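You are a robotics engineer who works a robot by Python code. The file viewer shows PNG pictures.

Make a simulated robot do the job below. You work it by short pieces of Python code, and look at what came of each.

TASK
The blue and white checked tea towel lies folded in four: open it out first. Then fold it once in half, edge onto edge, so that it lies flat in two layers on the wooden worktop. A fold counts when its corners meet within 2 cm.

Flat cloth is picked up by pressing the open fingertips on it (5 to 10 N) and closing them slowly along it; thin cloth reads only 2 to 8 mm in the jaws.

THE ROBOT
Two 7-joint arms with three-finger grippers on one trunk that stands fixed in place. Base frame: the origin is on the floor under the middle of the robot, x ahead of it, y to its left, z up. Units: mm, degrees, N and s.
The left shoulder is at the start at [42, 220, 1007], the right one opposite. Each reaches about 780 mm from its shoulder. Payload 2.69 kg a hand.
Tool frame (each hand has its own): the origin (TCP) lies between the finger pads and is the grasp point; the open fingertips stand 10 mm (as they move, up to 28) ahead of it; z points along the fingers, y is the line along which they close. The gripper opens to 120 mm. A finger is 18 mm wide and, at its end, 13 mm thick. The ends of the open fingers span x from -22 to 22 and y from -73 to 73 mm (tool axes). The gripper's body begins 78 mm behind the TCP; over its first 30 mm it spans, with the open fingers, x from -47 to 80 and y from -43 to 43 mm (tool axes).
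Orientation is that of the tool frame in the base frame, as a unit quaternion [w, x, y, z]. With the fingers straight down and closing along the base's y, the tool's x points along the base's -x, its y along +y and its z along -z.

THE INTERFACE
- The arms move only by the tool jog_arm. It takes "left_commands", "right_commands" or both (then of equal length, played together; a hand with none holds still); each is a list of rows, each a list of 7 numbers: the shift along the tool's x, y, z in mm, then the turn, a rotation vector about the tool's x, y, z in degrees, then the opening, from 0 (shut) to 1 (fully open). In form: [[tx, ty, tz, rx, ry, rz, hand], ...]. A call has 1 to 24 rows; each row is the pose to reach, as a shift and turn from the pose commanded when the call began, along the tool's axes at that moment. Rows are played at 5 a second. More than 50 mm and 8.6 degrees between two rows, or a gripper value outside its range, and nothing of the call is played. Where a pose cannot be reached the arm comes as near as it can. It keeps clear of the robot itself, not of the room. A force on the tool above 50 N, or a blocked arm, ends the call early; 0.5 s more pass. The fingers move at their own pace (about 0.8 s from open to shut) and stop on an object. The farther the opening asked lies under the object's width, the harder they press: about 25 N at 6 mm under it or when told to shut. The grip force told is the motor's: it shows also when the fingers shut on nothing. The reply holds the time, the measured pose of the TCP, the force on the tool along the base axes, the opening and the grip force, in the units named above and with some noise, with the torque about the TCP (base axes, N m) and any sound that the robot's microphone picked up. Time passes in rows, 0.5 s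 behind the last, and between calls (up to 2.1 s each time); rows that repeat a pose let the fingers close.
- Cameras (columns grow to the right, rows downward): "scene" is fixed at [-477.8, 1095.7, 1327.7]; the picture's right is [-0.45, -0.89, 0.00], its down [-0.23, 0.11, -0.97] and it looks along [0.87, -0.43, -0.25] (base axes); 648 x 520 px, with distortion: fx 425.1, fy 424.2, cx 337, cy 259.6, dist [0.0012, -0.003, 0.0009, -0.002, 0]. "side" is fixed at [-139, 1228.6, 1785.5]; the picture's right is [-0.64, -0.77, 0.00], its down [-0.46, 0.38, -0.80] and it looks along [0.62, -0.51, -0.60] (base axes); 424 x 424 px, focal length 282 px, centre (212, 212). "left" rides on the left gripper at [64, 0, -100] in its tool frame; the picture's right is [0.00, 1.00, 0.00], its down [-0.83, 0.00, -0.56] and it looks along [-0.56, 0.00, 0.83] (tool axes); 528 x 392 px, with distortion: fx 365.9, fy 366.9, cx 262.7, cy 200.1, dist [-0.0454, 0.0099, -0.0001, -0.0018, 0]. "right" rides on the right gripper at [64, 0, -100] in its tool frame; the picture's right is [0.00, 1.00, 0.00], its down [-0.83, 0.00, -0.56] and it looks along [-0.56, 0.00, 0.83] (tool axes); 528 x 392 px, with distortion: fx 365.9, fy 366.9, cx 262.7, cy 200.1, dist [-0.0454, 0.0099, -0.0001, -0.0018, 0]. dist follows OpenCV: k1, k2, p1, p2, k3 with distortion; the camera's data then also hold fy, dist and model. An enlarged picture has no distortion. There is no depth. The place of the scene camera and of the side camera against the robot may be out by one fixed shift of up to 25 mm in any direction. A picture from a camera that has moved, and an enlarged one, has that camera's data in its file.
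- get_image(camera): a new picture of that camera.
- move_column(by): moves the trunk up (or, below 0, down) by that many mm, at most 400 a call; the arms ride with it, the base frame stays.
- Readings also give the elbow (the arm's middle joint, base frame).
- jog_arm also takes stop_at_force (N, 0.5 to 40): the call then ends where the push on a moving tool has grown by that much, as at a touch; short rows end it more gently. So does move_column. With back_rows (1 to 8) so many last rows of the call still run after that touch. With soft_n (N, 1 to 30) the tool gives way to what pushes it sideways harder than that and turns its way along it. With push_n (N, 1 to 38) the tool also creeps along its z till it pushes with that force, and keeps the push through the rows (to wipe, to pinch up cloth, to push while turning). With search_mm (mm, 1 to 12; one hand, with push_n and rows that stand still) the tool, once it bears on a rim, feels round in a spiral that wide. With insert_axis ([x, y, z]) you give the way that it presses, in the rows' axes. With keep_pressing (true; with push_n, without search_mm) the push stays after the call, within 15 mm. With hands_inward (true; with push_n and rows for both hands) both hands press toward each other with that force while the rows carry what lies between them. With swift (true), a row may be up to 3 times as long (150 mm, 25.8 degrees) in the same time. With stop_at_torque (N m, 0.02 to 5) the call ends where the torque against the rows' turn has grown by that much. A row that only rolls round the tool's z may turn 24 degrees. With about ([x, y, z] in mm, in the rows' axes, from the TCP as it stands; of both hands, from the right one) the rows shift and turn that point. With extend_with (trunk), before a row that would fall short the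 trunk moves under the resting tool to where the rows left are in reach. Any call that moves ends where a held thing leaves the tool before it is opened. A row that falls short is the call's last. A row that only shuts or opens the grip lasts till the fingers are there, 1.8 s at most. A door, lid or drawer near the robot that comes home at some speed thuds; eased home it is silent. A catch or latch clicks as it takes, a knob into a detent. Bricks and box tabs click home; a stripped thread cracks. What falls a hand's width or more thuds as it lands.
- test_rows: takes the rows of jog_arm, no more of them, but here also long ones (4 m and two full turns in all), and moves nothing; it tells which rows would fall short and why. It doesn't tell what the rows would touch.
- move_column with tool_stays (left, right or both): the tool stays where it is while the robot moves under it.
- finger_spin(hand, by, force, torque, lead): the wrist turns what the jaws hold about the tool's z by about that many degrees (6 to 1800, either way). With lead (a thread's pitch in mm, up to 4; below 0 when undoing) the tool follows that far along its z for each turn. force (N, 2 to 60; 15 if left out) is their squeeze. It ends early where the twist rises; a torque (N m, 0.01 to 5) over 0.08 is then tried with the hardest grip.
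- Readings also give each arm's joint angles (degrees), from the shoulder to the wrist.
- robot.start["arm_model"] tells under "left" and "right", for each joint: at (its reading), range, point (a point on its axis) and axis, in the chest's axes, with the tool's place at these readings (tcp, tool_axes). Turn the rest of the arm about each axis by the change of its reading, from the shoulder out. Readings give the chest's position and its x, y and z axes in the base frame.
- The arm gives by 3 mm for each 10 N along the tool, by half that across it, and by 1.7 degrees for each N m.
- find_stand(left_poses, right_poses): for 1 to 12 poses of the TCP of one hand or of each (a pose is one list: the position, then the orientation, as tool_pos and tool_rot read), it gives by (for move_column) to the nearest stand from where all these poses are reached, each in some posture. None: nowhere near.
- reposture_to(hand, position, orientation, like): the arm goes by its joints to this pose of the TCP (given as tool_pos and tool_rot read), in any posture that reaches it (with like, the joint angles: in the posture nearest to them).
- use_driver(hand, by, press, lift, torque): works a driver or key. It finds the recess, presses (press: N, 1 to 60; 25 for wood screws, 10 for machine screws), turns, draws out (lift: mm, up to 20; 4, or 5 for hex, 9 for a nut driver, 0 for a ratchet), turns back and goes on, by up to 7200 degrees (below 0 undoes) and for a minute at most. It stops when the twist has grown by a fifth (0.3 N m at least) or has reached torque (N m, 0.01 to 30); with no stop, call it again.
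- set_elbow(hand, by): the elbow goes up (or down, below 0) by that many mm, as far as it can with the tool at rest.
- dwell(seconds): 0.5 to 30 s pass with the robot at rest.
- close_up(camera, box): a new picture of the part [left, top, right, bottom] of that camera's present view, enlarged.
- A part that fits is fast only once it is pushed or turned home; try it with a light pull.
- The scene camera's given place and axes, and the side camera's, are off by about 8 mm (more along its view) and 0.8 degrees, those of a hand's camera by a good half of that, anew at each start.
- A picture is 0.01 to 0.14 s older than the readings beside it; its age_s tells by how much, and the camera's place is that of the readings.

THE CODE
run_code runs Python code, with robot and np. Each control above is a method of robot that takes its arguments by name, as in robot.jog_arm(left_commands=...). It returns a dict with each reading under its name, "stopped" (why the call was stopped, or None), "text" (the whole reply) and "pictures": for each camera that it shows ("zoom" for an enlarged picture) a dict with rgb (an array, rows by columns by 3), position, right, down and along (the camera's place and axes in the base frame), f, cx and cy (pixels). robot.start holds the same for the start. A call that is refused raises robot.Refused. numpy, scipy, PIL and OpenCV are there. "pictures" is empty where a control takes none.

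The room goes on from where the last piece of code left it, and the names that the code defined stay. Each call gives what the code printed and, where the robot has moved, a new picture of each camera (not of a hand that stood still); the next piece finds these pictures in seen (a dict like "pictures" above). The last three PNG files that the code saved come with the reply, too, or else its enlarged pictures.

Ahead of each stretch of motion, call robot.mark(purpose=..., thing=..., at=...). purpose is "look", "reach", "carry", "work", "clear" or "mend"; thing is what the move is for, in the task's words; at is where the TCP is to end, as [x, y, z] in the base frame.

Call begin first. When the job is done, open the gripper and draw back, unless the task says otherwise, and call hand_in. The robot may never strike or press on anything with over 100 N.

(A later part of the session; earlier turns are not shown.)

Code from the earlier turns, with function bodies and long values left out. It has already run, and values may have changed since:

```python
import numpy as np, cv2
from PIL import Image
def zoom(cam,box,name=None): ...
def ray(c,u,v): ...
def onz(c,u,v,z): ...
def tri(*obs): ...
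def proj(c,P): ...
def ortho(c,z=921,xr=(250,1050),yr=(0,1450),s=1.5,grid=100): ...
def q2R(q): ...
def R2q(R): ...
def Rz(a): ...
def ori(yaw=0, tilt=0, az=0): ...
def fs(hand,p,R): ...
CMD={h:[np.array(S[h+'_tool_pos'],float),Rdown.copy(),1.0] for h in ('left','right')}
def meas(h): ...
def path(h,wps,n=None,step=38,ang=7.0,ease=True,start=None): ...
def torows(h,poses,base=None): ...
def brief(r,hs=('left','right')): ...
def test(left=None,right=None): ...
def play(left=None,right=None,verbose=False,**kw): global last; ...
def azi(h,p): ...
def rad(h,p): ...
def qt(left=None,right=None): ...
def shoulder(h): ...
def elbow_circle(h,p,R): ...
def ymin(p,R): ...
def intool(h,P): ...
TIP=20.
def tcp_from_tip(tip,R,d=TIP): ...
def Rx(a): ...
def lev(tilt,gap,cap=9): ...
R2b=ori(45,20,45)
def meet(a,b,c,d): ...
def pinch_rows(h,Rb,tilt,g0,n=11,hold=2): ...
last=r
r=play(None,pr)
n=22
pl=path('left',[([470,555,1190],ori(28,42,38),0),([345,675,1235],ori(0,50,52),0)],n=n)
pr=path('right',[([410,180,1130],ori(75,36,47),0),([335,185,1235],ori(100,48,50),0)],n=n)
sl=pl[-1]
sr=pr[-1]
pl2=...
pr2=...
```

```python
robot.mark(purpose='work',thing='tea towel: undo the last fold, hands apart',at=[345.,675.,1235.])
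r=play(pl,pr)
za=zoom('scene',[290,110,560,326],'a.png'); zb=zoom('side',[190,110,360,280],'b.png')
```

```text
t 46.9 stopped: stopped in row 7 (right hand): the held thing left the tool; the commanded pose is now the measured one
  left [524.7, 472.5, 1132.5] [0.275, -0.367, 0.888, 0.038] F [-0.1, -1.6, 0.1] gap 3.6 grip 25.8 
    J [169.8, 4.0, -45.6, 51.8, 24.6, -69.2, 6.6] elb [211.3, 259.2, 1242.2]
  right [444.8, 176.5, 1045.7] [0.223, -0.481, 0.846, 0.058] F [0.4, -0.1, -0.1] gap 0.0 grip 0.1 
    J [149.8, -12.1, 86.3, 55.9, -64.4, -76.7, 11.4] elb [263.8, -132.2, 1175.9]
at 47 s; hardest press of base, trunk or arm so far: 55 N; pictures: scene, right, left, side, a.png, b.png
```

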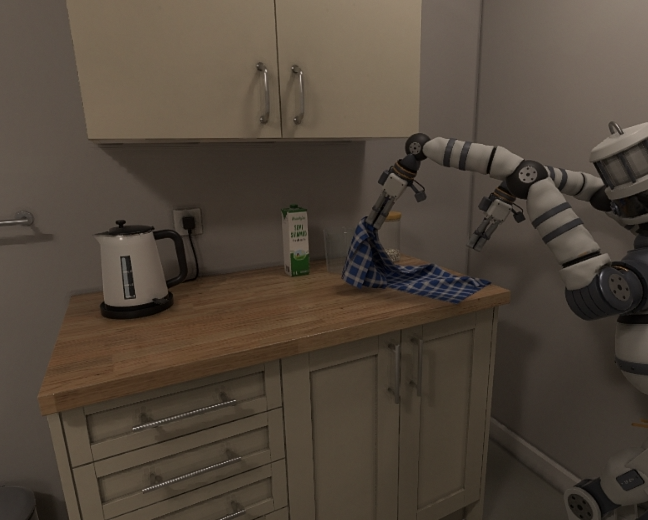

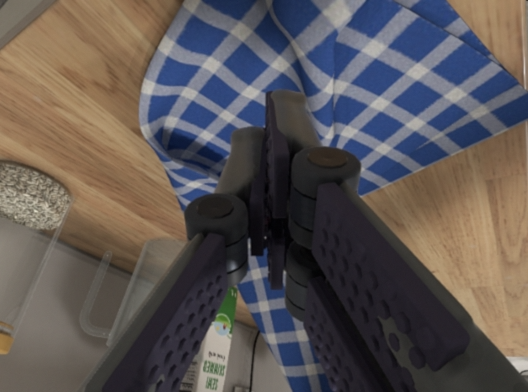

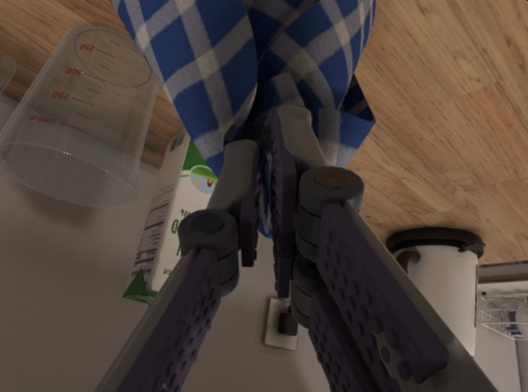

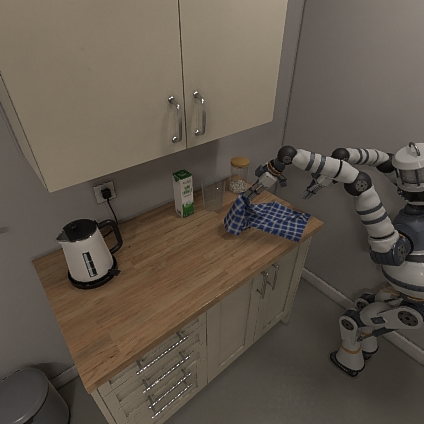

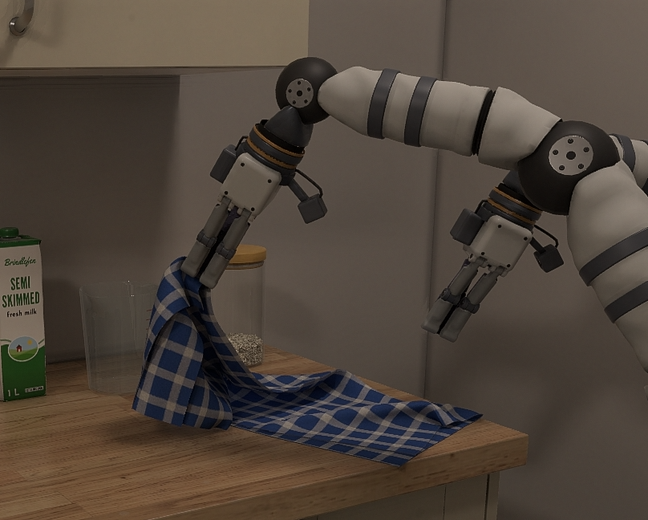

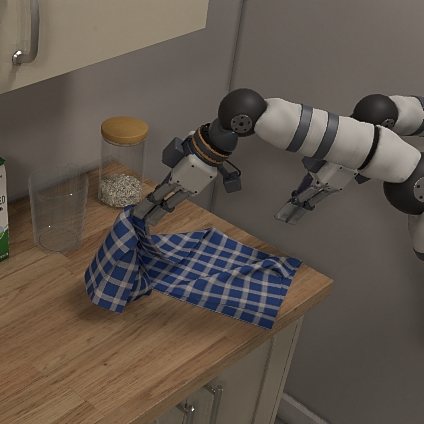

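```python
zd=zoom('side',[235,185,325,255],'b.png'); zs=zoom('scene',[385,235,505,325],'c.png')
Rr=robot.get_image(camera='right')['pictures']['right']
a=ortho(zd,z=922,xr=(280,720),yr=(60,520),s=1,grid=50); b=ortho(Rr,z=922,xr=(280,720),yr=(60,520),s=1,grid=50)
Image.fromarray(np.hstack([a,b])).save('a.png')
```

```text
at 49 s; hardest press of base, trunk or arm so far: 55 N; pictures: b.png, c.png, a.png
```

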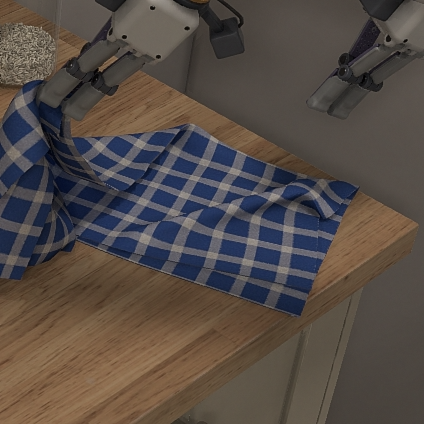

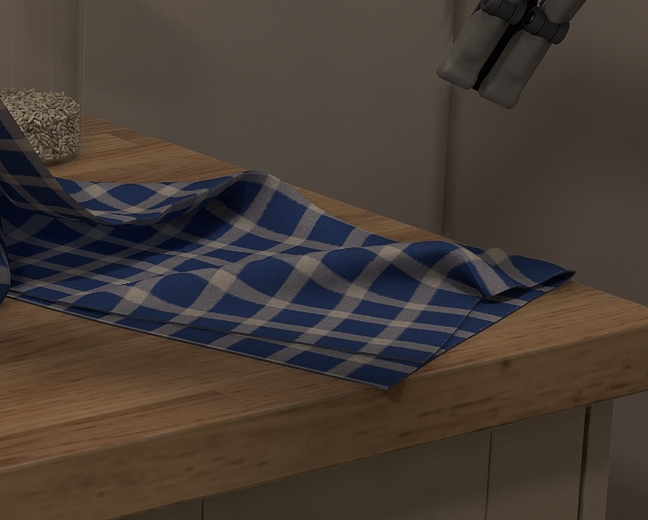

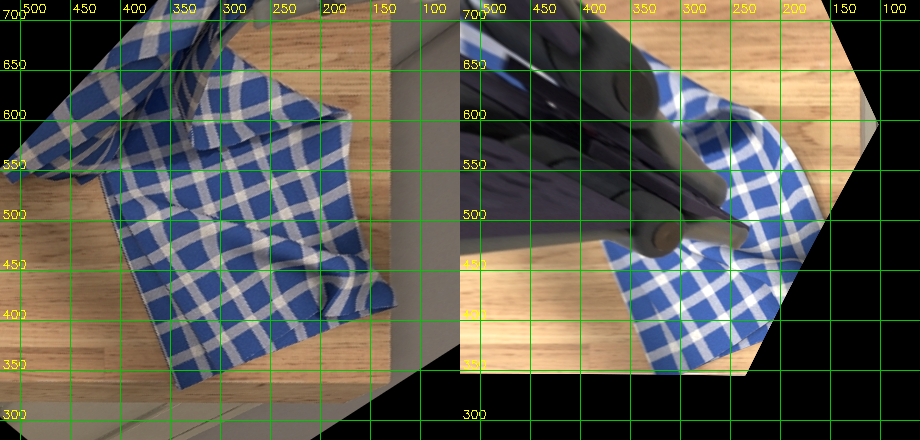

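```python
print(tri((zs,445,243),(zd,310,181)),tri((zs,487,295),(zd,334,216)),tri((zs,575,272),(zd,359,187)),tri((zs,420,366),(zd,309,291)),tri((zs,387,388),(zd,302,316)))
for tilt in (8,10,12,14):
    R2b=ori(28,tilt,40); c2=np.array([428,178,921.]); t0=tcp_from_tip(c2,R2b)
    pr=path('right',[(t0-55*R2b[:,2],R2b,0.55)],n=9)
    t=qt(None,pr+[(t0,R2b,0.55)]); print(tilt,t[:120])
    if 'every' in t: break
if 'every' in t:
    robot.mark(purpose='mend',thing='tea towel: grip the slipped end again',at=[float(x) for x in t0])
    r=play(None,pr)
    za=zoom('scene',[420,245,500,309],'a.png')
```

```text
(array([428.9, 205.2, 958.5]), [2.8, 2.8]) (array([389.8, 211.3, 940.3]), [1.8, 1.8]) (array([404.5, 137.7, 936. ]), [3.3, 3.3]) (array([342.4, 306.5, 928.5]), [3.0, 3.0]) (array([324.9, 342.6, 929.2]), [2.0, 2.0])
8 right hand would fall short: row 7, 8, 9, 10 (row 7: the arm would meet the robot's body; short by 8.0 mm and 5.0 degree
10 right hand would fall short: row 9, 10 (row 9: the arm would meet the robot's body; short by 5.0 mm and 3.0 degrees; the
12 every row is in reach
t 51.7 stopped: None
  right [413.0, 168.7, 994.7] [0.094, -0.241, 0.965, 0.045] F [0.6, -0.5, -0.3] gap 66.0 grip 0.0 
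    J [148.8, -19.4, 79.6, 49.0, -54.9, -86.0, 39.3] elb [257.4, -95.3, 1163.0]
at 52 s; hardest press of base, trunk or arm so far: 55 N; pictures: scene, right, side, a.png
```

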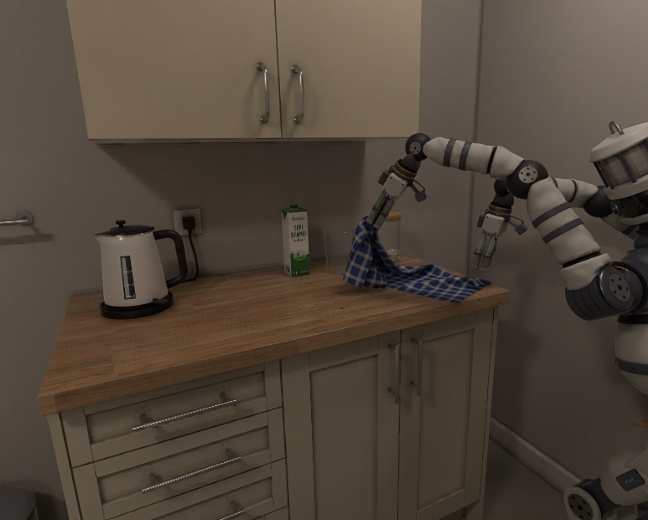

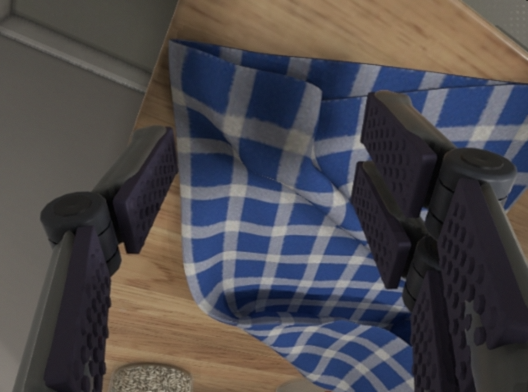

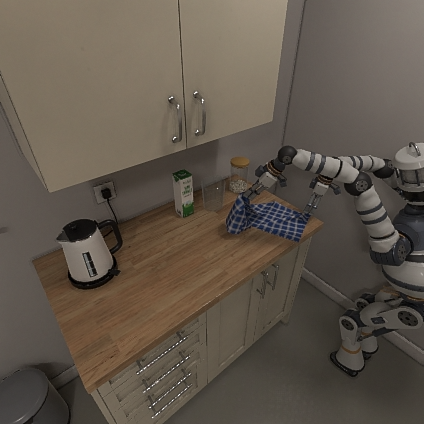

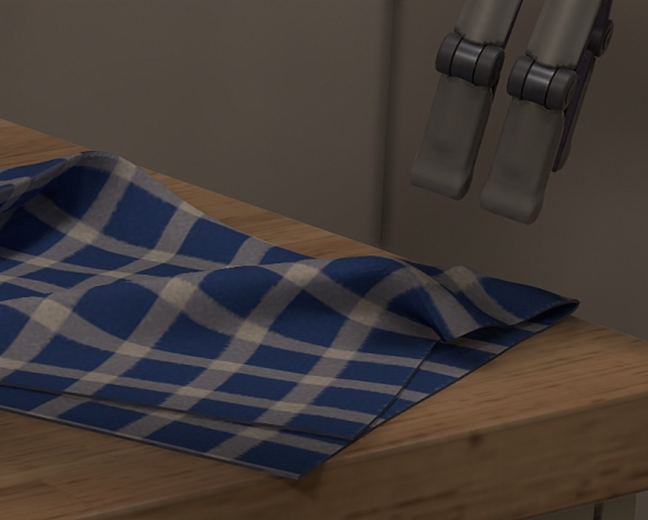

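```python
print(CMD['right'][0],CMD['left'][0],last['right_tool_pos'],last['left_finger_gap'])
Rr=robot.get_image(camera='right')['pictures']['right']
for nm,uv,z in (('crease corner',(169,41),926),('crease',(180,150),924),('crease',(184,230),926),('pleat edge',(321,90),932),('pleat in',(313,155),930),('ridge',(240,160),940),('ridge',(300,192),940),('ridge',(350,228),938),('edge4',(400,68),921),('edge3',(440,90),923)):
    P=onz(Rr,*uv,z); print(nm,P.round(1),intool('right',P))
im=Rr['rgb'].copy()
p,R=meas('right')
def footprint(p,R,gap,z=921):
    out=[]
    for xs,ys in (((-9,9),(-gap/2-13,-gap/2)),((4,22),(gap/2,gap/2+13)),((-22,-4),(gap/2,gap/2+13))):
        q=np.array([p+R@np.array([x,y,0]) for x,y in ((xs[0],ys[0]),(xs[1],ys[0]),(xs[1],ys[1]),(xs[0],ys[1]))])
        q=q+np.outer((z-q[:,2])/R[2,2],R[:,2]); out.append(q)
    return out
def drawfp(c,fps,name,scale=2):
    im=cv2.resize(c['rgb'],None,fx=scale,fy=scale)
    for q in fps: cv2.polylines(im,[(proj(c,q)*scale).astype(np.int32)],True,(255,0,0),1)
    Image.fromarray(im).save(name)
drawfp(Rr,footprint(p,R,66),'a.png')
```

```text
[416.05478034 167.97677059 994.36107006] [ 524.7  472.5 1132.5] [413.0, 168.7, 994.7] 3.6
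crease corner [412.  126.2 926. ] [ 34.3 -39.8  61.4]
crease [464.6 149.5 924. ] [-21.5 -44.2  74.9]
crease [522.4 173.  926. ] [-82.7 -50.9  85.2]
pleat edge [399.  191.9 932. ] [14.2 24.4 62.2]
pleat in [432.1 210.4 930. ] [-22.4  25.   71.9]
ridge [444.8 174.7 940. ] [-19.2 -12.   59.4]
ridge [449.9 212.5 940. ] [-40.9  18.8  65.2]
ridge [463.3 257.4 938. ] [-72.6  51.9  75.2]
edge4 [376.8 223.  921. ] [21.5 61.8 73.5]
edge3 [375.3 247.  923. ] [11.5 83.7 74.5]
at 54 s; hardest press of base, trunk or arm so far: 55 N; pictures: a.png
```

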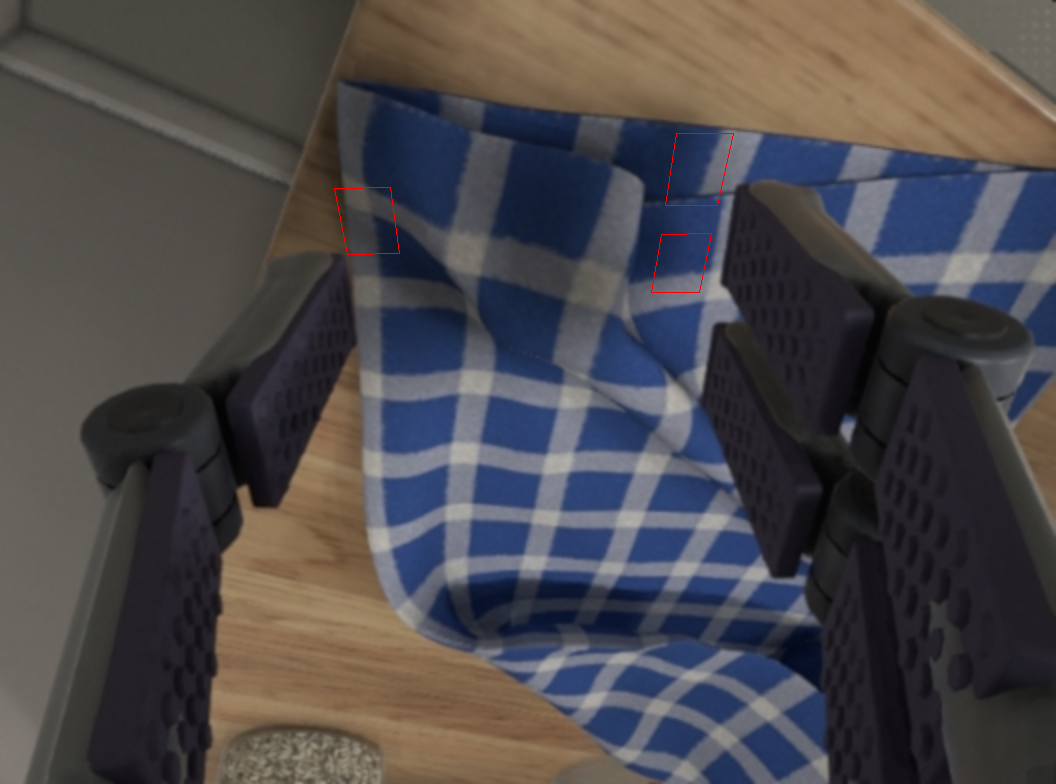

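```python
for tilt in (12,13,14,15):
    R2b=ori(28,tilt,40); R2=R2b@Rx(lev(tilt,70)); c2=np.array([430,183,921.]); t0=tcp_from_tip(c2,R2)
    pr=[(t0-d*R2[:,2],R2,0.58) for d in (42,28,18,13,10,7,4,1,-2,-5)]
    t=qt(None,pr); print(tilt,t[:100])
    if 'every' in t: break
assert 'every' in t
robot.mark(purpose='mend',thing='tea towel: grip the slipped end again',at=[float(x) for x in t0])
r=play(None,pr,stop_at_force=3); print(r['right_torque'])
if r['stopped'] and 'force' in r['stopped']:
    def pinch_rows(h,Rb,tilt,g0,n=11,hold=2,cap=4):
        p0,R0,_=CMD[h]; tip=p0+TIP*R0[:,2]; out=[]
        for x in [g0]*hold+list(np.linspace(g0,0,n+1)[1:])+[0,0]:
            R=Rb@Rx(lev(tilt,x*120,cap)); out.append((tip-TIP*R[:,2],R,x))
        return out
    r=play(None,pinch_rows('right',R2b,tilt,0.58,n=12),push_n=6); print(r['right_torque'])
za=zoom('right',[150,20,390,200],'a.png'); zb=zoom('scene',[420,245,500,309],'b.png')
```

```text
12 every row is in reach
t 57.3 stopped: stopped in row 10 (right hand): the force on the tool changed by as much as was asked; the commanded pose now lies on the row's line, as far along as the tool got
  right [424.7, 177.9, 942.0] [0.088, -0.24, 0.965, 0.059] F [0.2, 0.8, 1.3] gap 69.5 grip 0.3 
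    J [141.8, -19.4, 77.9, 52.0, -58.7, -79.7, 41.1] elb [274.9, -99.2, 1134.4]
[-0.04, 0.01, 0.0]
t 71.1 stopped: None
  right [426.5, 178.9, 939.9] [0.085, -0.245, 0.962, 0.08] F [-0.4, 0.6, 5.2] gap 5.7 grip 4.5 
    J [141.5, -17.5, 77.7, 54.0, -57.6, -77.4, 40.3] elb [277.2, -106.6, 1135.8]
[0.01, 0.04, -0.02]
at 71 s; hardest press of base, trunk or arm so far: 55 N; pictures: scene, right, side, a.png, b.png
```

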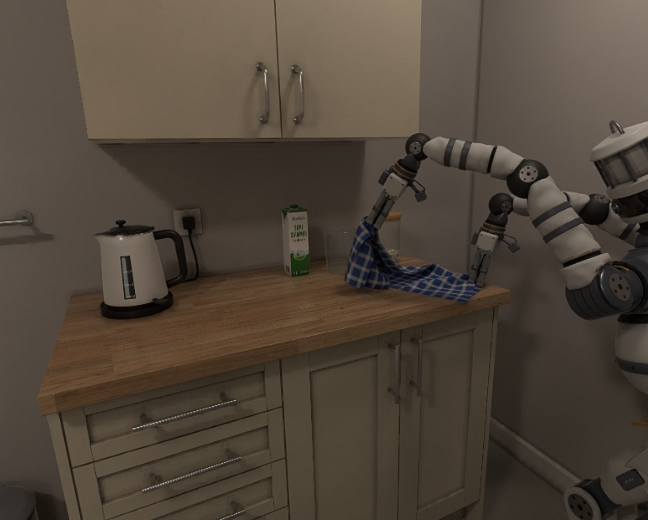

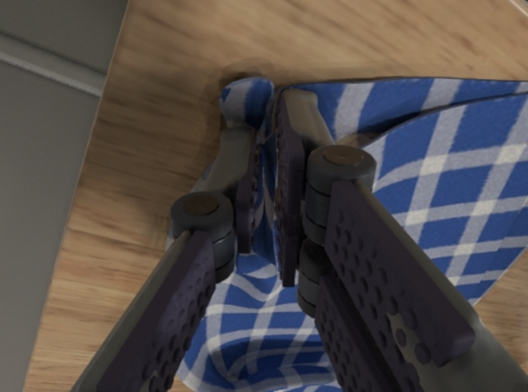

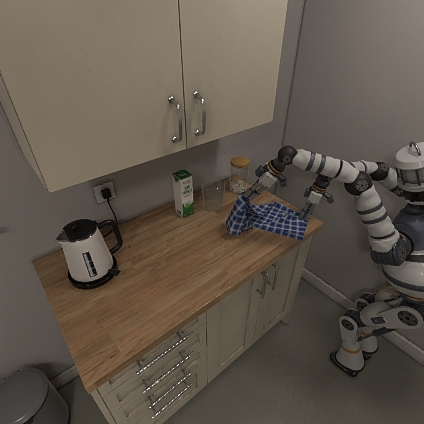

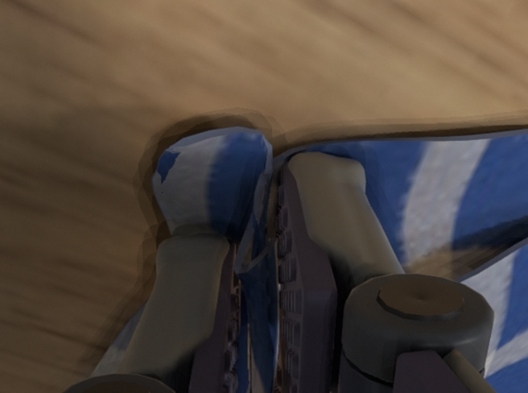

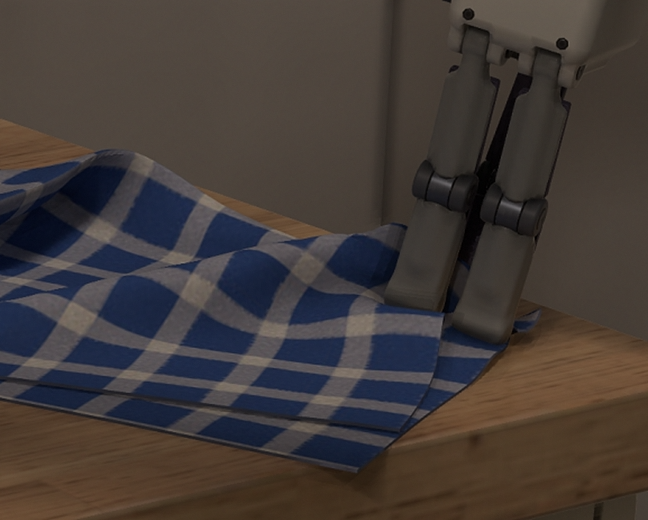

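```python
print(r['text']); print([round(x[2],3) for x in pinch_rows('right',R2b,tilt,0.58,n=12)])
```

```text
time_s: 71.1
left_tool_pos: [525.2, 471.3, 1133.0]
left_tool_rot: [0.275, -0.367, 0.888, 0.037]
left_contact_force: [-0.5, 0.0, -0.3]
left_mean force: [-0.18, 0.08, -0.24]
left_torque: [-0.02, 0.03, 0.02]
left_finger_gap: 3.6
left_grip_force: 24.4
left_joint angles: [169.5, 4.1, -45.4, 51.9, 24.6, -69.0, 6.6]
left_elbow: [214.8, 262.0, 1242.4]
right_tool_pos: [426.5, 178.9, 939.9]
right_tool_rot: [0.085, -0.245, 0.962, 0.08]
right_contact_force: [-0.4, 0.6, 5.2]
right_mean force: [0.21, 0.47, 6.03]
right_torque: [0.01, 0.04, -0.02]
right_finger_gap: 5.7
right_grip_force: 4.5
right_joint angles: [141.5, -17.5, 77.7, 54.0, -57.6, -77.4, 40.3]
right_elbow: [277.2, -106.6, 1135.8]
right joints allow a turn about the tool's z of: [140.0, -210.0]
trunk travel left (down, up): [-376.0, 62.0]
chest position: [23.8, -0.3, 1015.8]
chest axes: [[0.9277, 0.0, -0.3732], [0.0, 1.0, 0.0], [0.3732, 0.0, 0.9277]]
hardest press of base, trunk or arm so far: 55 N
stops so far: 1
[0.58, 0.58, np.float64(0.532), np.float64(0.483), np.float64(0.435), np.float64(0.387), np.float64(0.338), np.float64(0.29), np.float64(0.242), np.float64(0.193), np.float64(0.145), np.float64(0.097), np.float64(0.048), np.float64(0.0), 0, 0]
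at 71 s; hardest press of base, trunk or arm so far: 55 N; pictures: none, as the robot has not moved
```

```python
p0,R0,_=CMD['right']
robot.mark(purpose='work',thing='tea towel: lift the bottom half by its crease',at=[420.,176.,975.])
pr=[(p0,R0,0),(p0,R0,0)]+path('right',[([420,176,975],ori(32,15,42),0)],n=5)
r=play(None,pr)
za=zoom('right',[150,20,390,200],'a.png'); zb=zoom('scene',[420,235,510,307],'b.png')
```

```text
t 73.2 stopped: None
  right [419.9, 174.7, 973.0] [0.117, -0.271, 0.954, 0.059] F [0.3, 0.9, 0.0] gap 5.7 grip 5.5 
    J [146.8, -17.0, 78.5, 56.0, -57.5, -78.6, 39.0] elb [268.3, -109.5, 1160.5]
at 74 s; hardest press of base, trunk or arm so far: 55 N; pictures: scene, right, side, a.png, b.png
```

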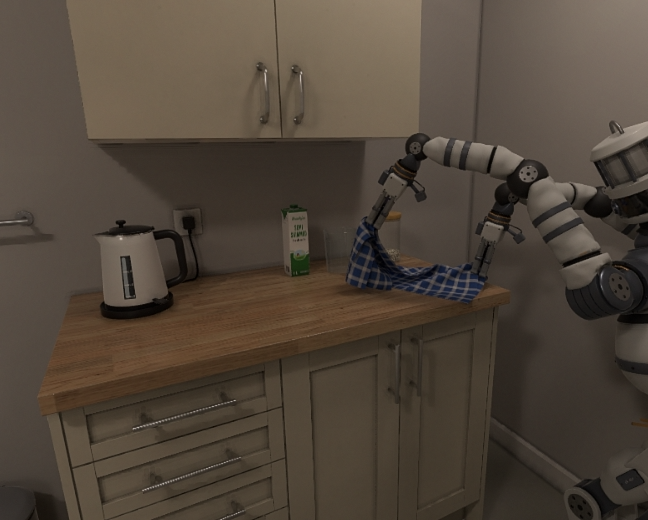

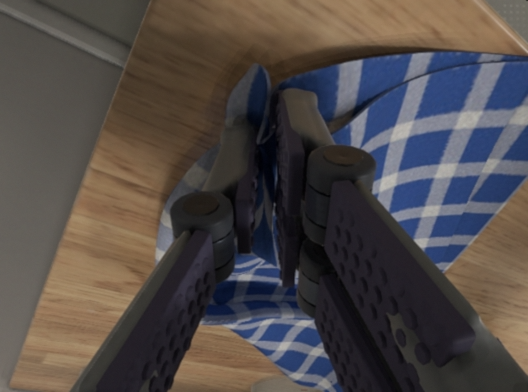

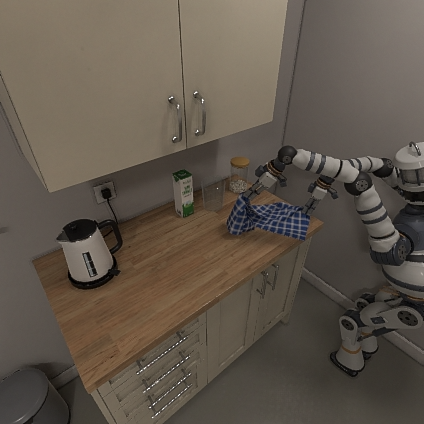

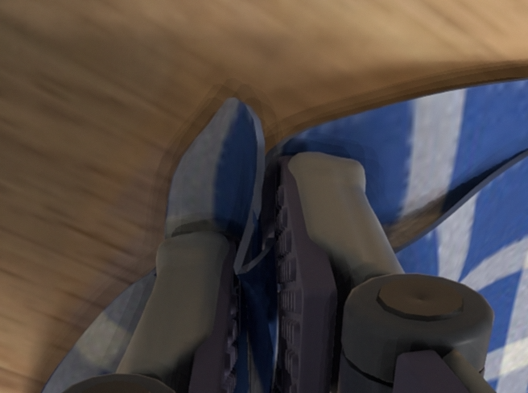

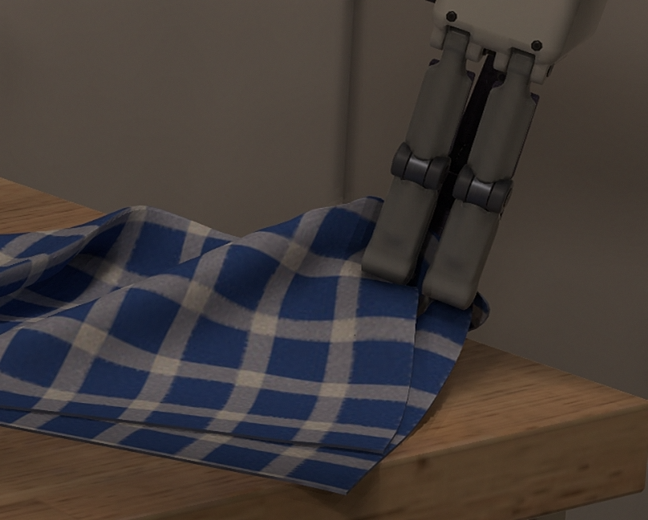

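```python
n=22
pl=path('left',[([455,570,1195],ori(24,43,40),0),([345,675,1235],ori(0,50,52),0)],n=n)
pr=path('right',[([385,178,1110],ori(66,33,47),0),([335,180,1225],ori(100,47,50),0)],n=n)
t=qt(pl,pr); print(t,min(ymin(p,R) for p,R,g in pr))
assert 'every' in t
robot.mark(purpose='work',thing='tea towel: undo the last fold, hands apart',at=[345.,675.,1235.])
r=play(pl,pr)
za=zoom('scene',[290,110,560,326],'a.png'); zb=zoom('side',[190,110,360,280],'b.png')
```

```text
every row is in reach -184.47264252931723
t 80.5 stopped: None
  left [347.4, 676.0, 1234.6] [0.261, 0.001, 0.907, 0.332] F [0.3, -0.1, -0.1] gap 3.6 grip 25.4 
    J [169.6, 13.0, -97.3, 51.9, 60.8, -69.9, -80.1] elb [188.3, 316.1, 1244.6]
  right [336.6, 180.2, 1221.3] [-0.397, 0.703, -0.59, -0.001] F [0.7, -0.1, 0.2] gap 5.7 grip 5.2 
    J [162.0, -3.5, 109.0, 68.0, -73.3, -79.1, -12.6] elb [218.2, -173.7, 1236.1]
at 81 s; hardest press of base, trunk or arm so far: 55 N; pictures: scene, right, left, side, a.png, b.png
```

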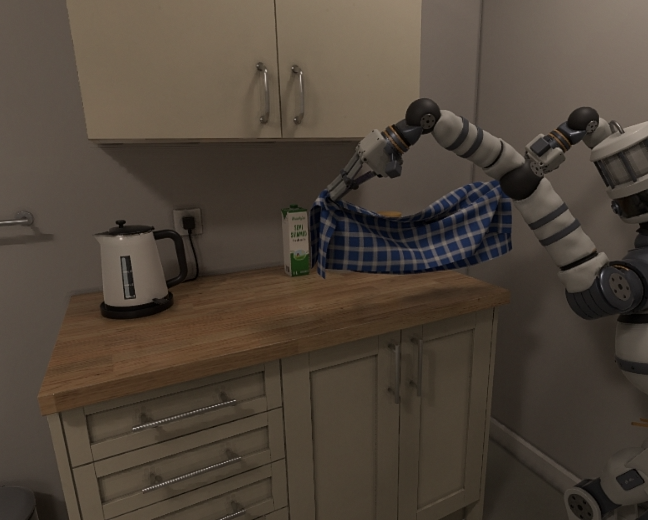

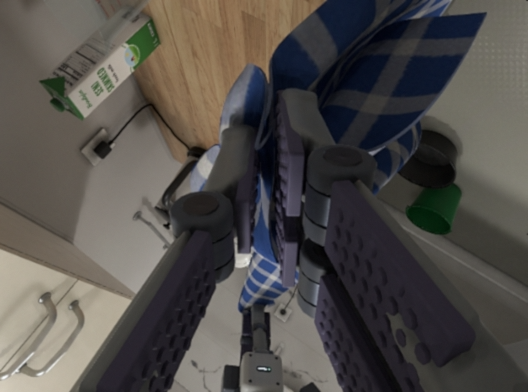

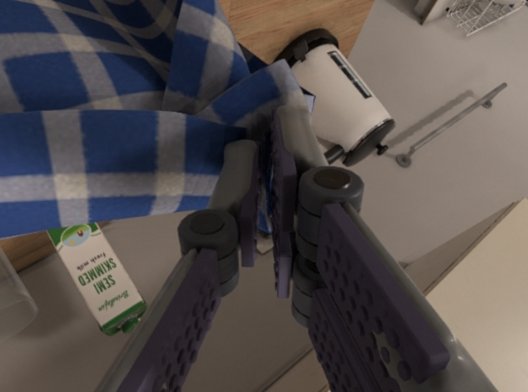

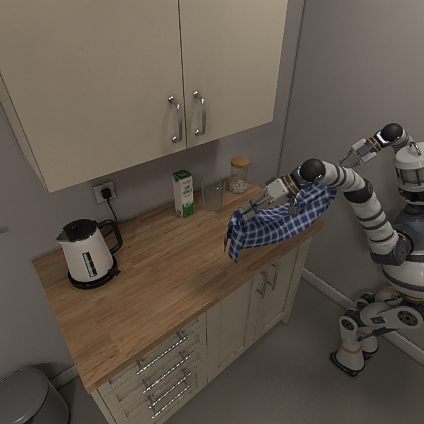

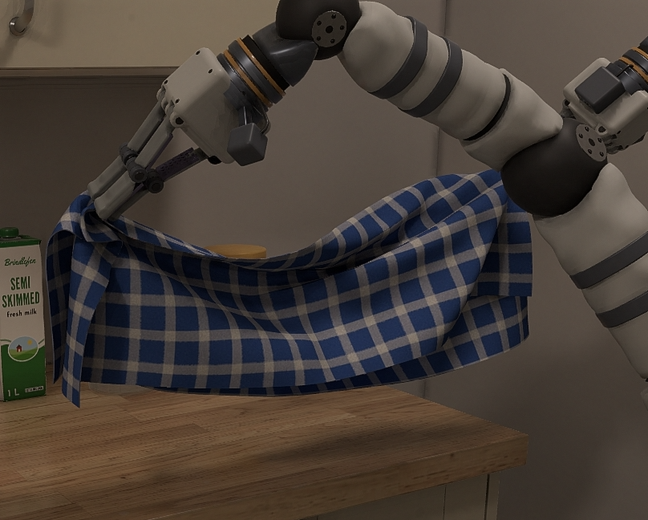

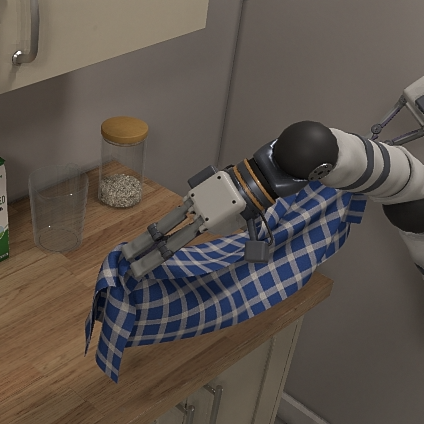

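```python
za=zoom('scene',[285,180,405,290],'a.png'); zb=zoom('side',[205,195,285,275],'b.png'); zc=zoom('scene',[430,170,540,280],'c.png')
```

```text
at 83 s; hardest press of base, trunk or arm so far: 55 N; pictures: a.png, b.png, c.png
```

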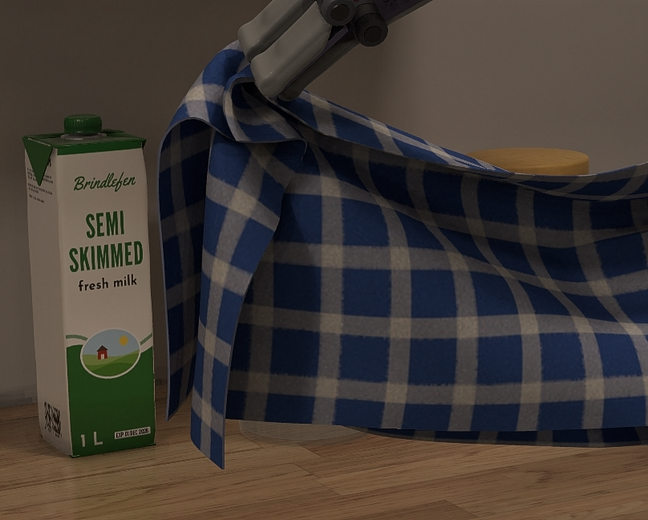

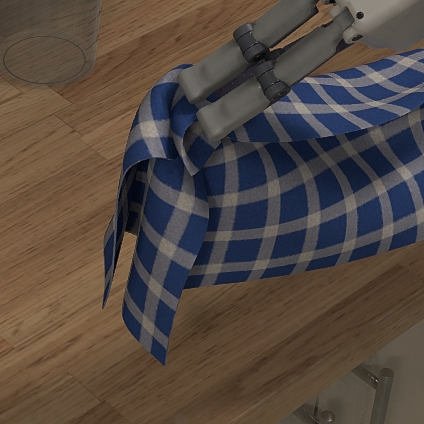

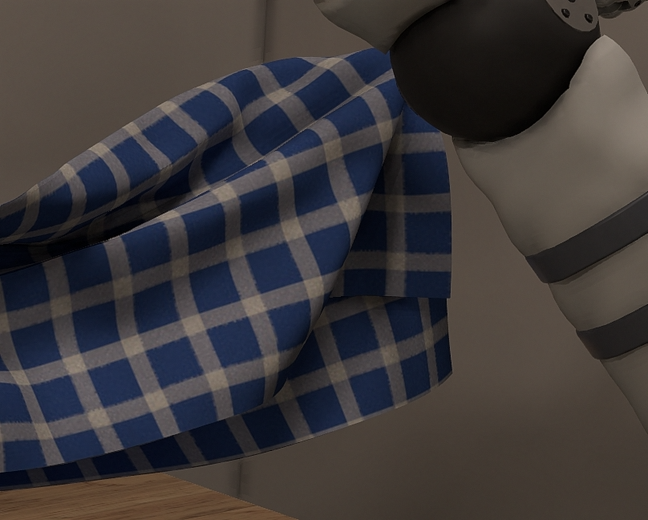

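```python
zs=zoom('scene',[290,110,560,326]); zd=zoom('side',[190,110,360,280])
print('c2',tri((za,222,470),(zb,165,365)),'c1',tri((za,168,425),(zb,103,309)))
print('c3',tri((zc,450,298),(zd,363,223)))
Rr=robot.get_image(camera='right')['pictures']['right']
print('c3',tri((zc,450,298),(zd,363,223),(Rr,486,13)))
print('tip check',tri((za,275,95),(zb,205,135)), meas('left')[0]+meas('left')[1]@np.array([13,8,20]))
zoom('side',[290,165,360,235],'a.png');
```

```text
c2 (array([ 333.3,  726.1, 1047.2]), [2.7, 2.7]) c1 (array([ 393.5,  727.6, 1053.6]), [2.8, 2.8])
c3 (array([ 287.9,  203.6, 1115.2]), [1.1, 1.1])
c3 (array([ 302.9,  180.4, 1104.4]), [6.9, 7.0, 3.2])
tip check (array([ 344.7,  693.1, 1218.3]), [3.2, 3.2]) [ 344.27178957  696.53498169 1220.4039151 ]
at 83 s; hardest press of base, trunk or arm so far: 55 N; pictures: a.png
```

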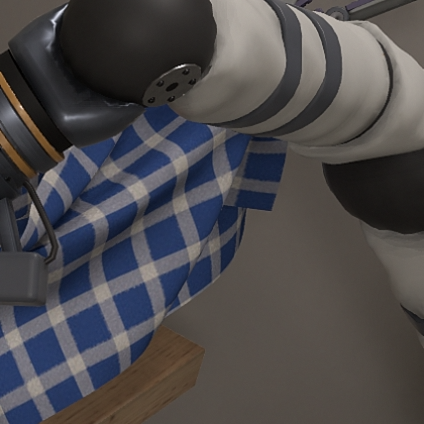

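```python
n=18
pl=path('left',[([372,682,1120],ori(0,44,52),0),([458,682,1030],ori(0,42,46),0),([540,678,963],ori(0,42,42),0)],n=n)
pr=path('right',[([355,175,1105],ori(100,33,50),0),([420,172,1020],ori(100,26,47),0),([482,170,958],ori(100,24,43),0)],n=n)
t=qt(pl,pr); print(t,min(ymin(p,R) for p,R,g in pr),[round(np.linalg.norm(a[0]-b[0])) for a,b in zip(pl,pr)])
assert 'every' in t
robot.mark(purpose='carry',thing='tea towel: lay the two-layer strip along the front edge',at=[540.,678.,963.])
r=play(pl,pr)
za=zoom('scene',[270,200,510,360],'a.png'); zb=zoom('side',[180,160,330,310],'b.png')
```

```text
every row is in reach -186.3066867478351 [496, 498, 501, 503, 505, 507, 507, 508, 509, 510, 511, 512, 512, 512, 512, 512, 511, 511]
t 86.9 stopped: None
  left [539.6, 676.2, 962.4] [0.266, -0.002, 0.933, 0.242] F [-0.1, 0.1, 0.5] gap 3.6 grip 24.9 
    J [133.4, 20.6, -81.8, 43.7, 82.4, -54.9, -68.5] elb [284.3, 348.5, 1098.3]
  right [481.9, 171.5, 955.7] [-0.207, 0.749, -0.629, 0.025] F [0.5, 0.2, -0.9] gap 5.7 grip 4.2 
    J [135.9, -12.4, 87.3, 56.0, -77.2, -74.8, -30.0] elb [296.6, -131.2, 1117.2]
at 87 s; hardest press of base, trunk or arm so far: 55 N; pictures: scene, right, left, side, a.png, b.png
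```

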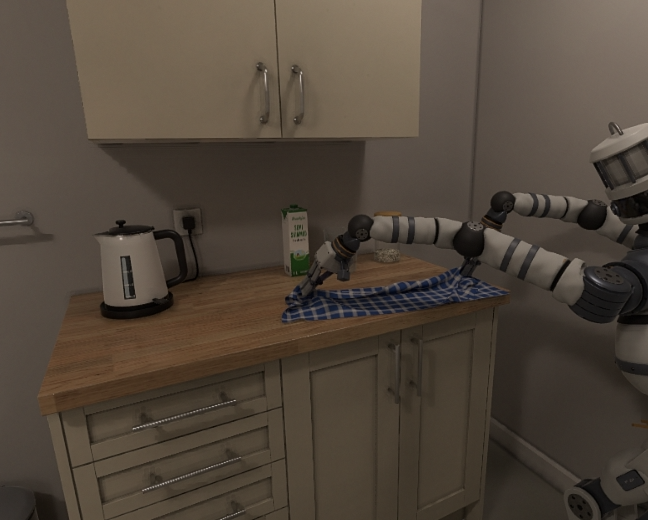

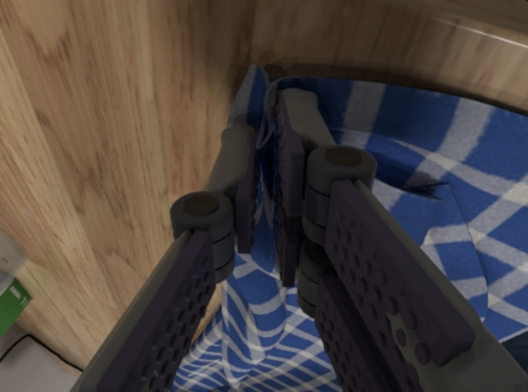

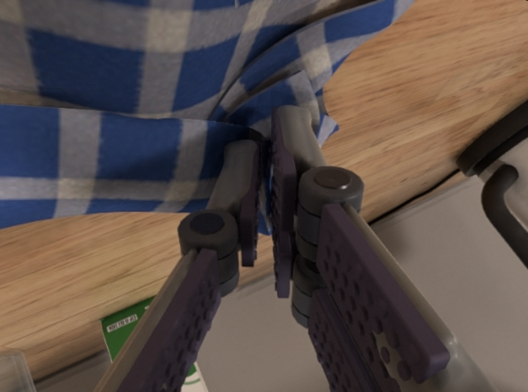

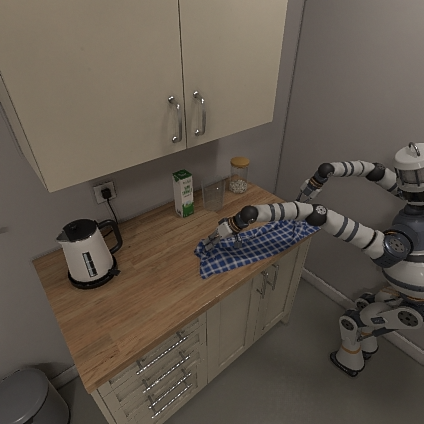

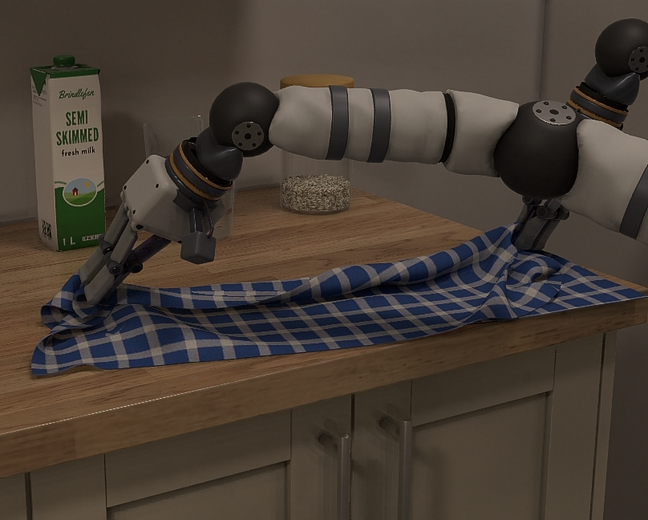

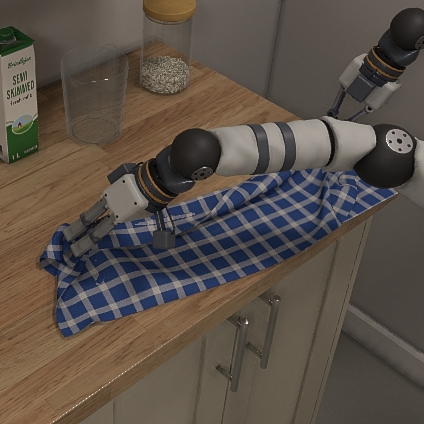

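```python
za=zoom('scene',[435,255,515,319],'a.png'); zb=zoom('side',[275,195,330,250],'b.png'); zc=zoom('scene',[270,275,350,339],'c.png')
```

```text
at 90 s; hardest press of base, trunk or arm so far: 55 N; pictures: a.png, b.png, c.png
```

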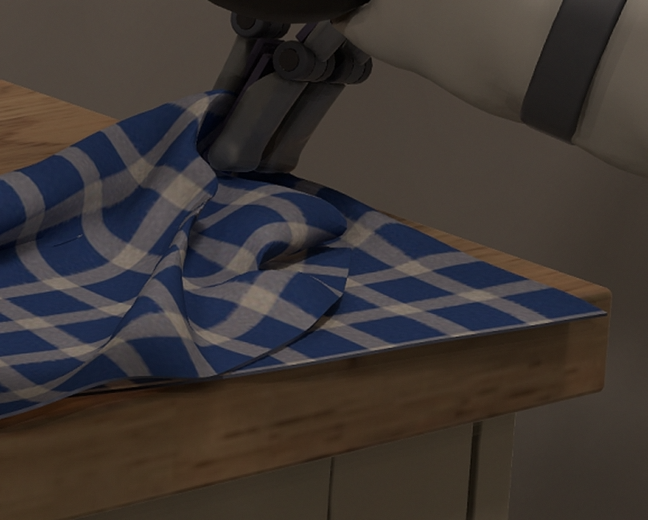

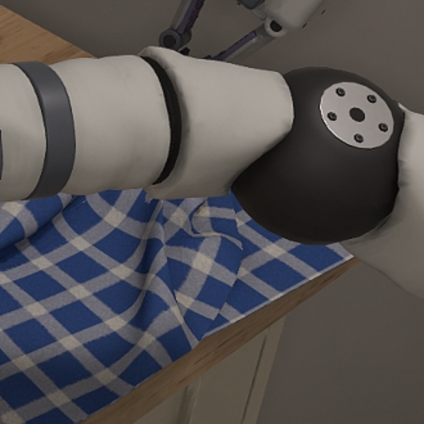

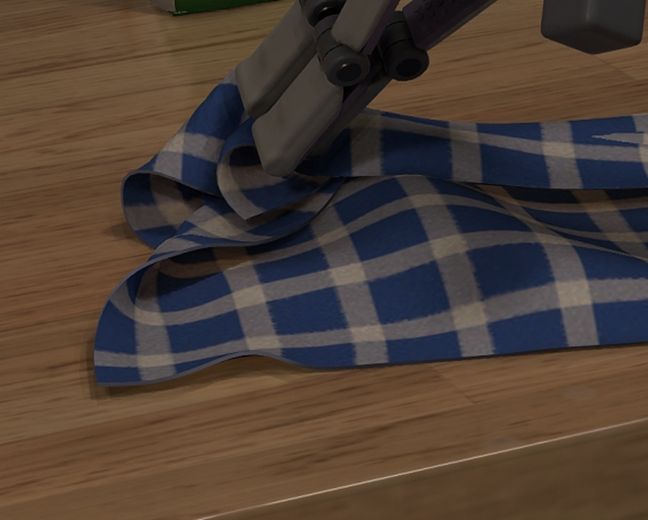

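```python
print('c2',tri((zc,97,384),(zoom('side',[180,160,330,310]),64,336)),'c3',tri((za,347,269),(zb,243,250)),'c4',tri((za,607,314),(zb,357,258)))
pL,RL,_=CMD['left']; pR,RR,_=CMD['right']
openL=[(pL,RL,0.2),(pL,RL,0.4),(pL+[0,0,3],RL,0.42)]; openR=[(pR,RR,0.2),(pR,RR,0.42),(pR+[0,0,3],RR,0.45)]
n=13
pl=openL+path('left',[([512,668,1025],ori(12,40,44),0.45),([390,690,1015],ori(50,22,53),0.5)],n=n,start=openL[-1])
pr=openR+path('right',[([462,165,1015],ori(88,23,44),0.48),([372,185,1010],ori(50,15,50),0.5)],n=n,start=openR[-1])
t=qt(pl,pr); print(t,min(ymin(p,R) for p,R,g in pr))
assert 'every' in t
robot.mark(purpose='reach',thing='tea towel: let go of the crease, on to the top flap corners',at=[390.,690.,1015.])
r=play(pl,pr)
za=zoom('scene',[270,200,520,360],'a.png'); zb=zoom('side',[180,160,330,310],'b.png')
```

```text
c2 (array([444.8, 789.1, 914.5]), [4.9, 4.9]) c3 (array([352.7, 248.3, 948. ]), [6.4, 6.4]) c4 (array([312.9, 173. , 929.8]), [11.9, 11.9])
every row is in reach -130.10731152016487
t 95.9 stopped: None
  left [391.0, 689.9, 1015.0] [0.17, -0.413, 0.89, 0.09] F [0.1, 0.2, -1.1] gap 65.6 grip 0.0 
    J [146.0, 28.4, -93.3, 40.4, 67.9, -82.7, -23.0] elb [243.6, 382.8, 1146.1]
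  right [371.2, 185.7, 1010.2] [0.118, -0.418, 0.899, 0.057] F [-0.2, 0.3, -0.4] gap 59.4 grip 0.0 
    J [147.6, -16.0, 91.2, 60.2, -63.1, -85.7, 29.2] elb [261.4, -111.0, 1165.9]
at 96 s; hardest press of base, trunk or arm so far: 55 N; pictures: scene, right, left, side, a.png, b.png
```

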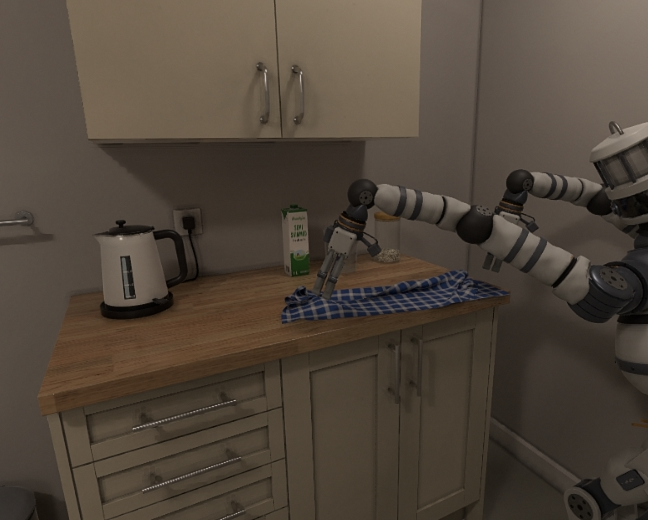

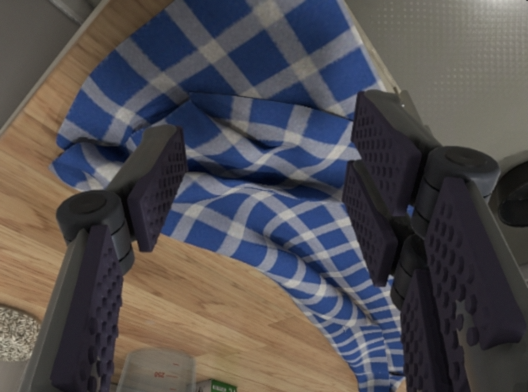

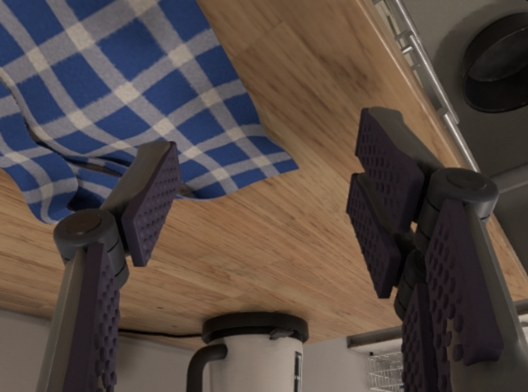

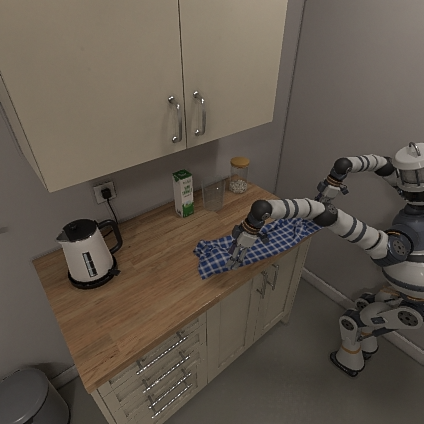

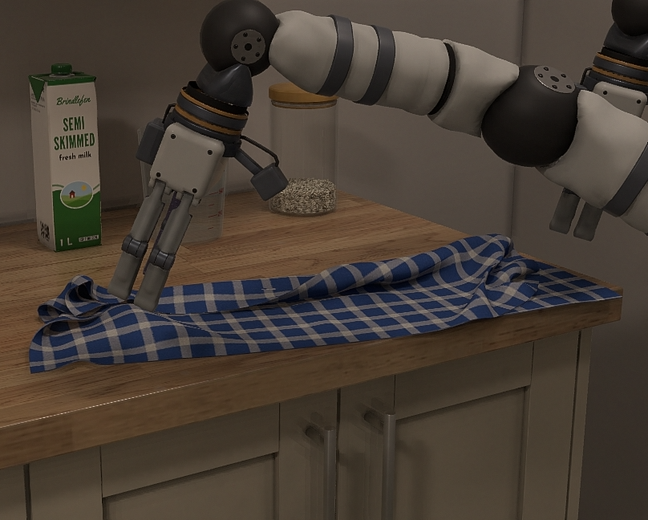

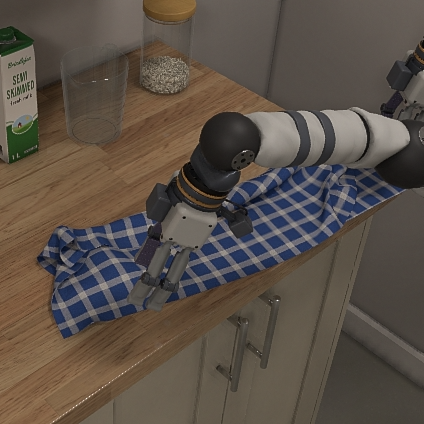

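```python
L=robot.get_image(camera='left')['pictures']['left']; Rr=robot.get_image(camera='right')['pictures']['right']
print('c2',onz(L,298,167,922), 'edge',onz(L,262,125,921),onz(L,200,10,921))
a=ortho(L,z=922,xr=(330,650),yr=(560,880),s=0.7,grid=50); b=ortho(Rr,z=926,xr=(300,620),yr=(80,400),s=0.7,grid=50)
Image.fromarray(np.hstack([a,b])).save('a.png')
zb=zoom('right',[130,50,370,230],'b.png'); zc=zoom('scene',[440,258,510,314],'c.png')
```

```text
c2 [435.11847533 785.30999035 922.        ] edge [428.73666342 738.53895465 921.        ] [403.59163936 665.20695973 921.        ]
at 96 s; hardest press of base, trunk or arm so far: 55 N; pictures: a.png, b.png, c.png
```

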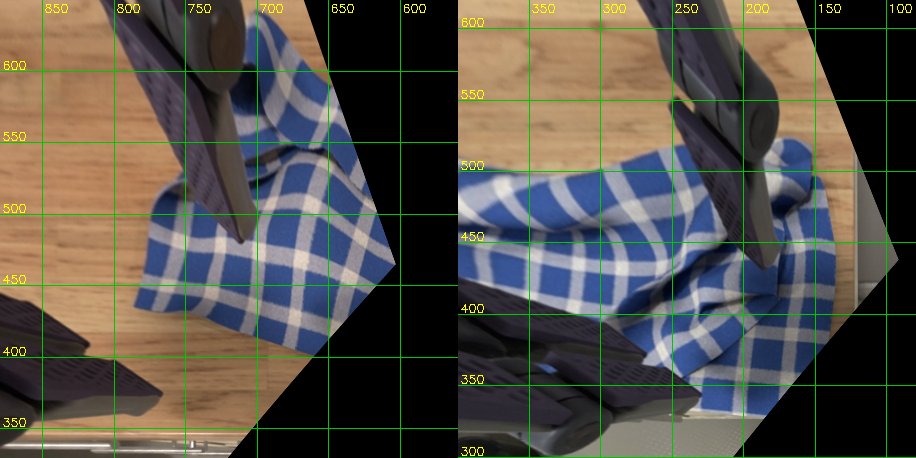

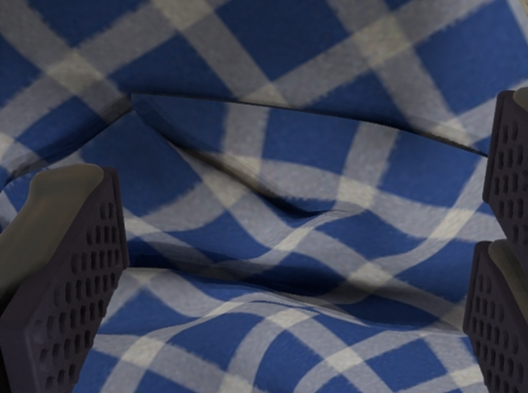

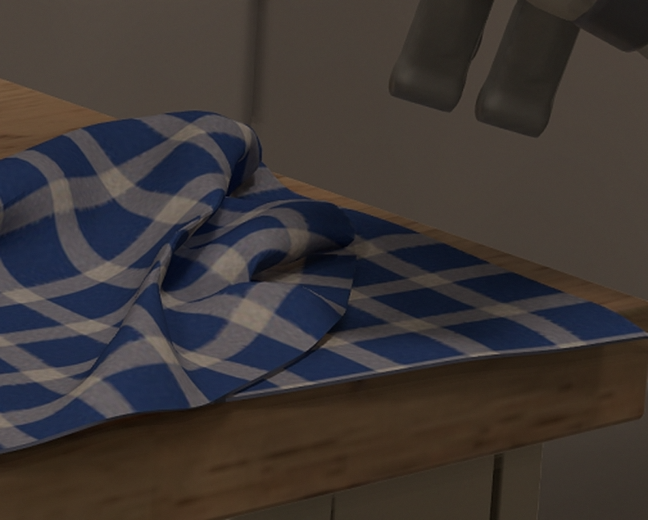

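```python
zl1=zoom('left',[60,50,320,245],'a.png'); zl2=zoom('scene',[272,280,342,336],'b.png'); zl3=zoom('side',[185,232,240,287],'c.png')
```

```text
at 96 s; hardest press of base, trunk or arm so far: 55 N; pictures: a.png, b.png, c.png
```

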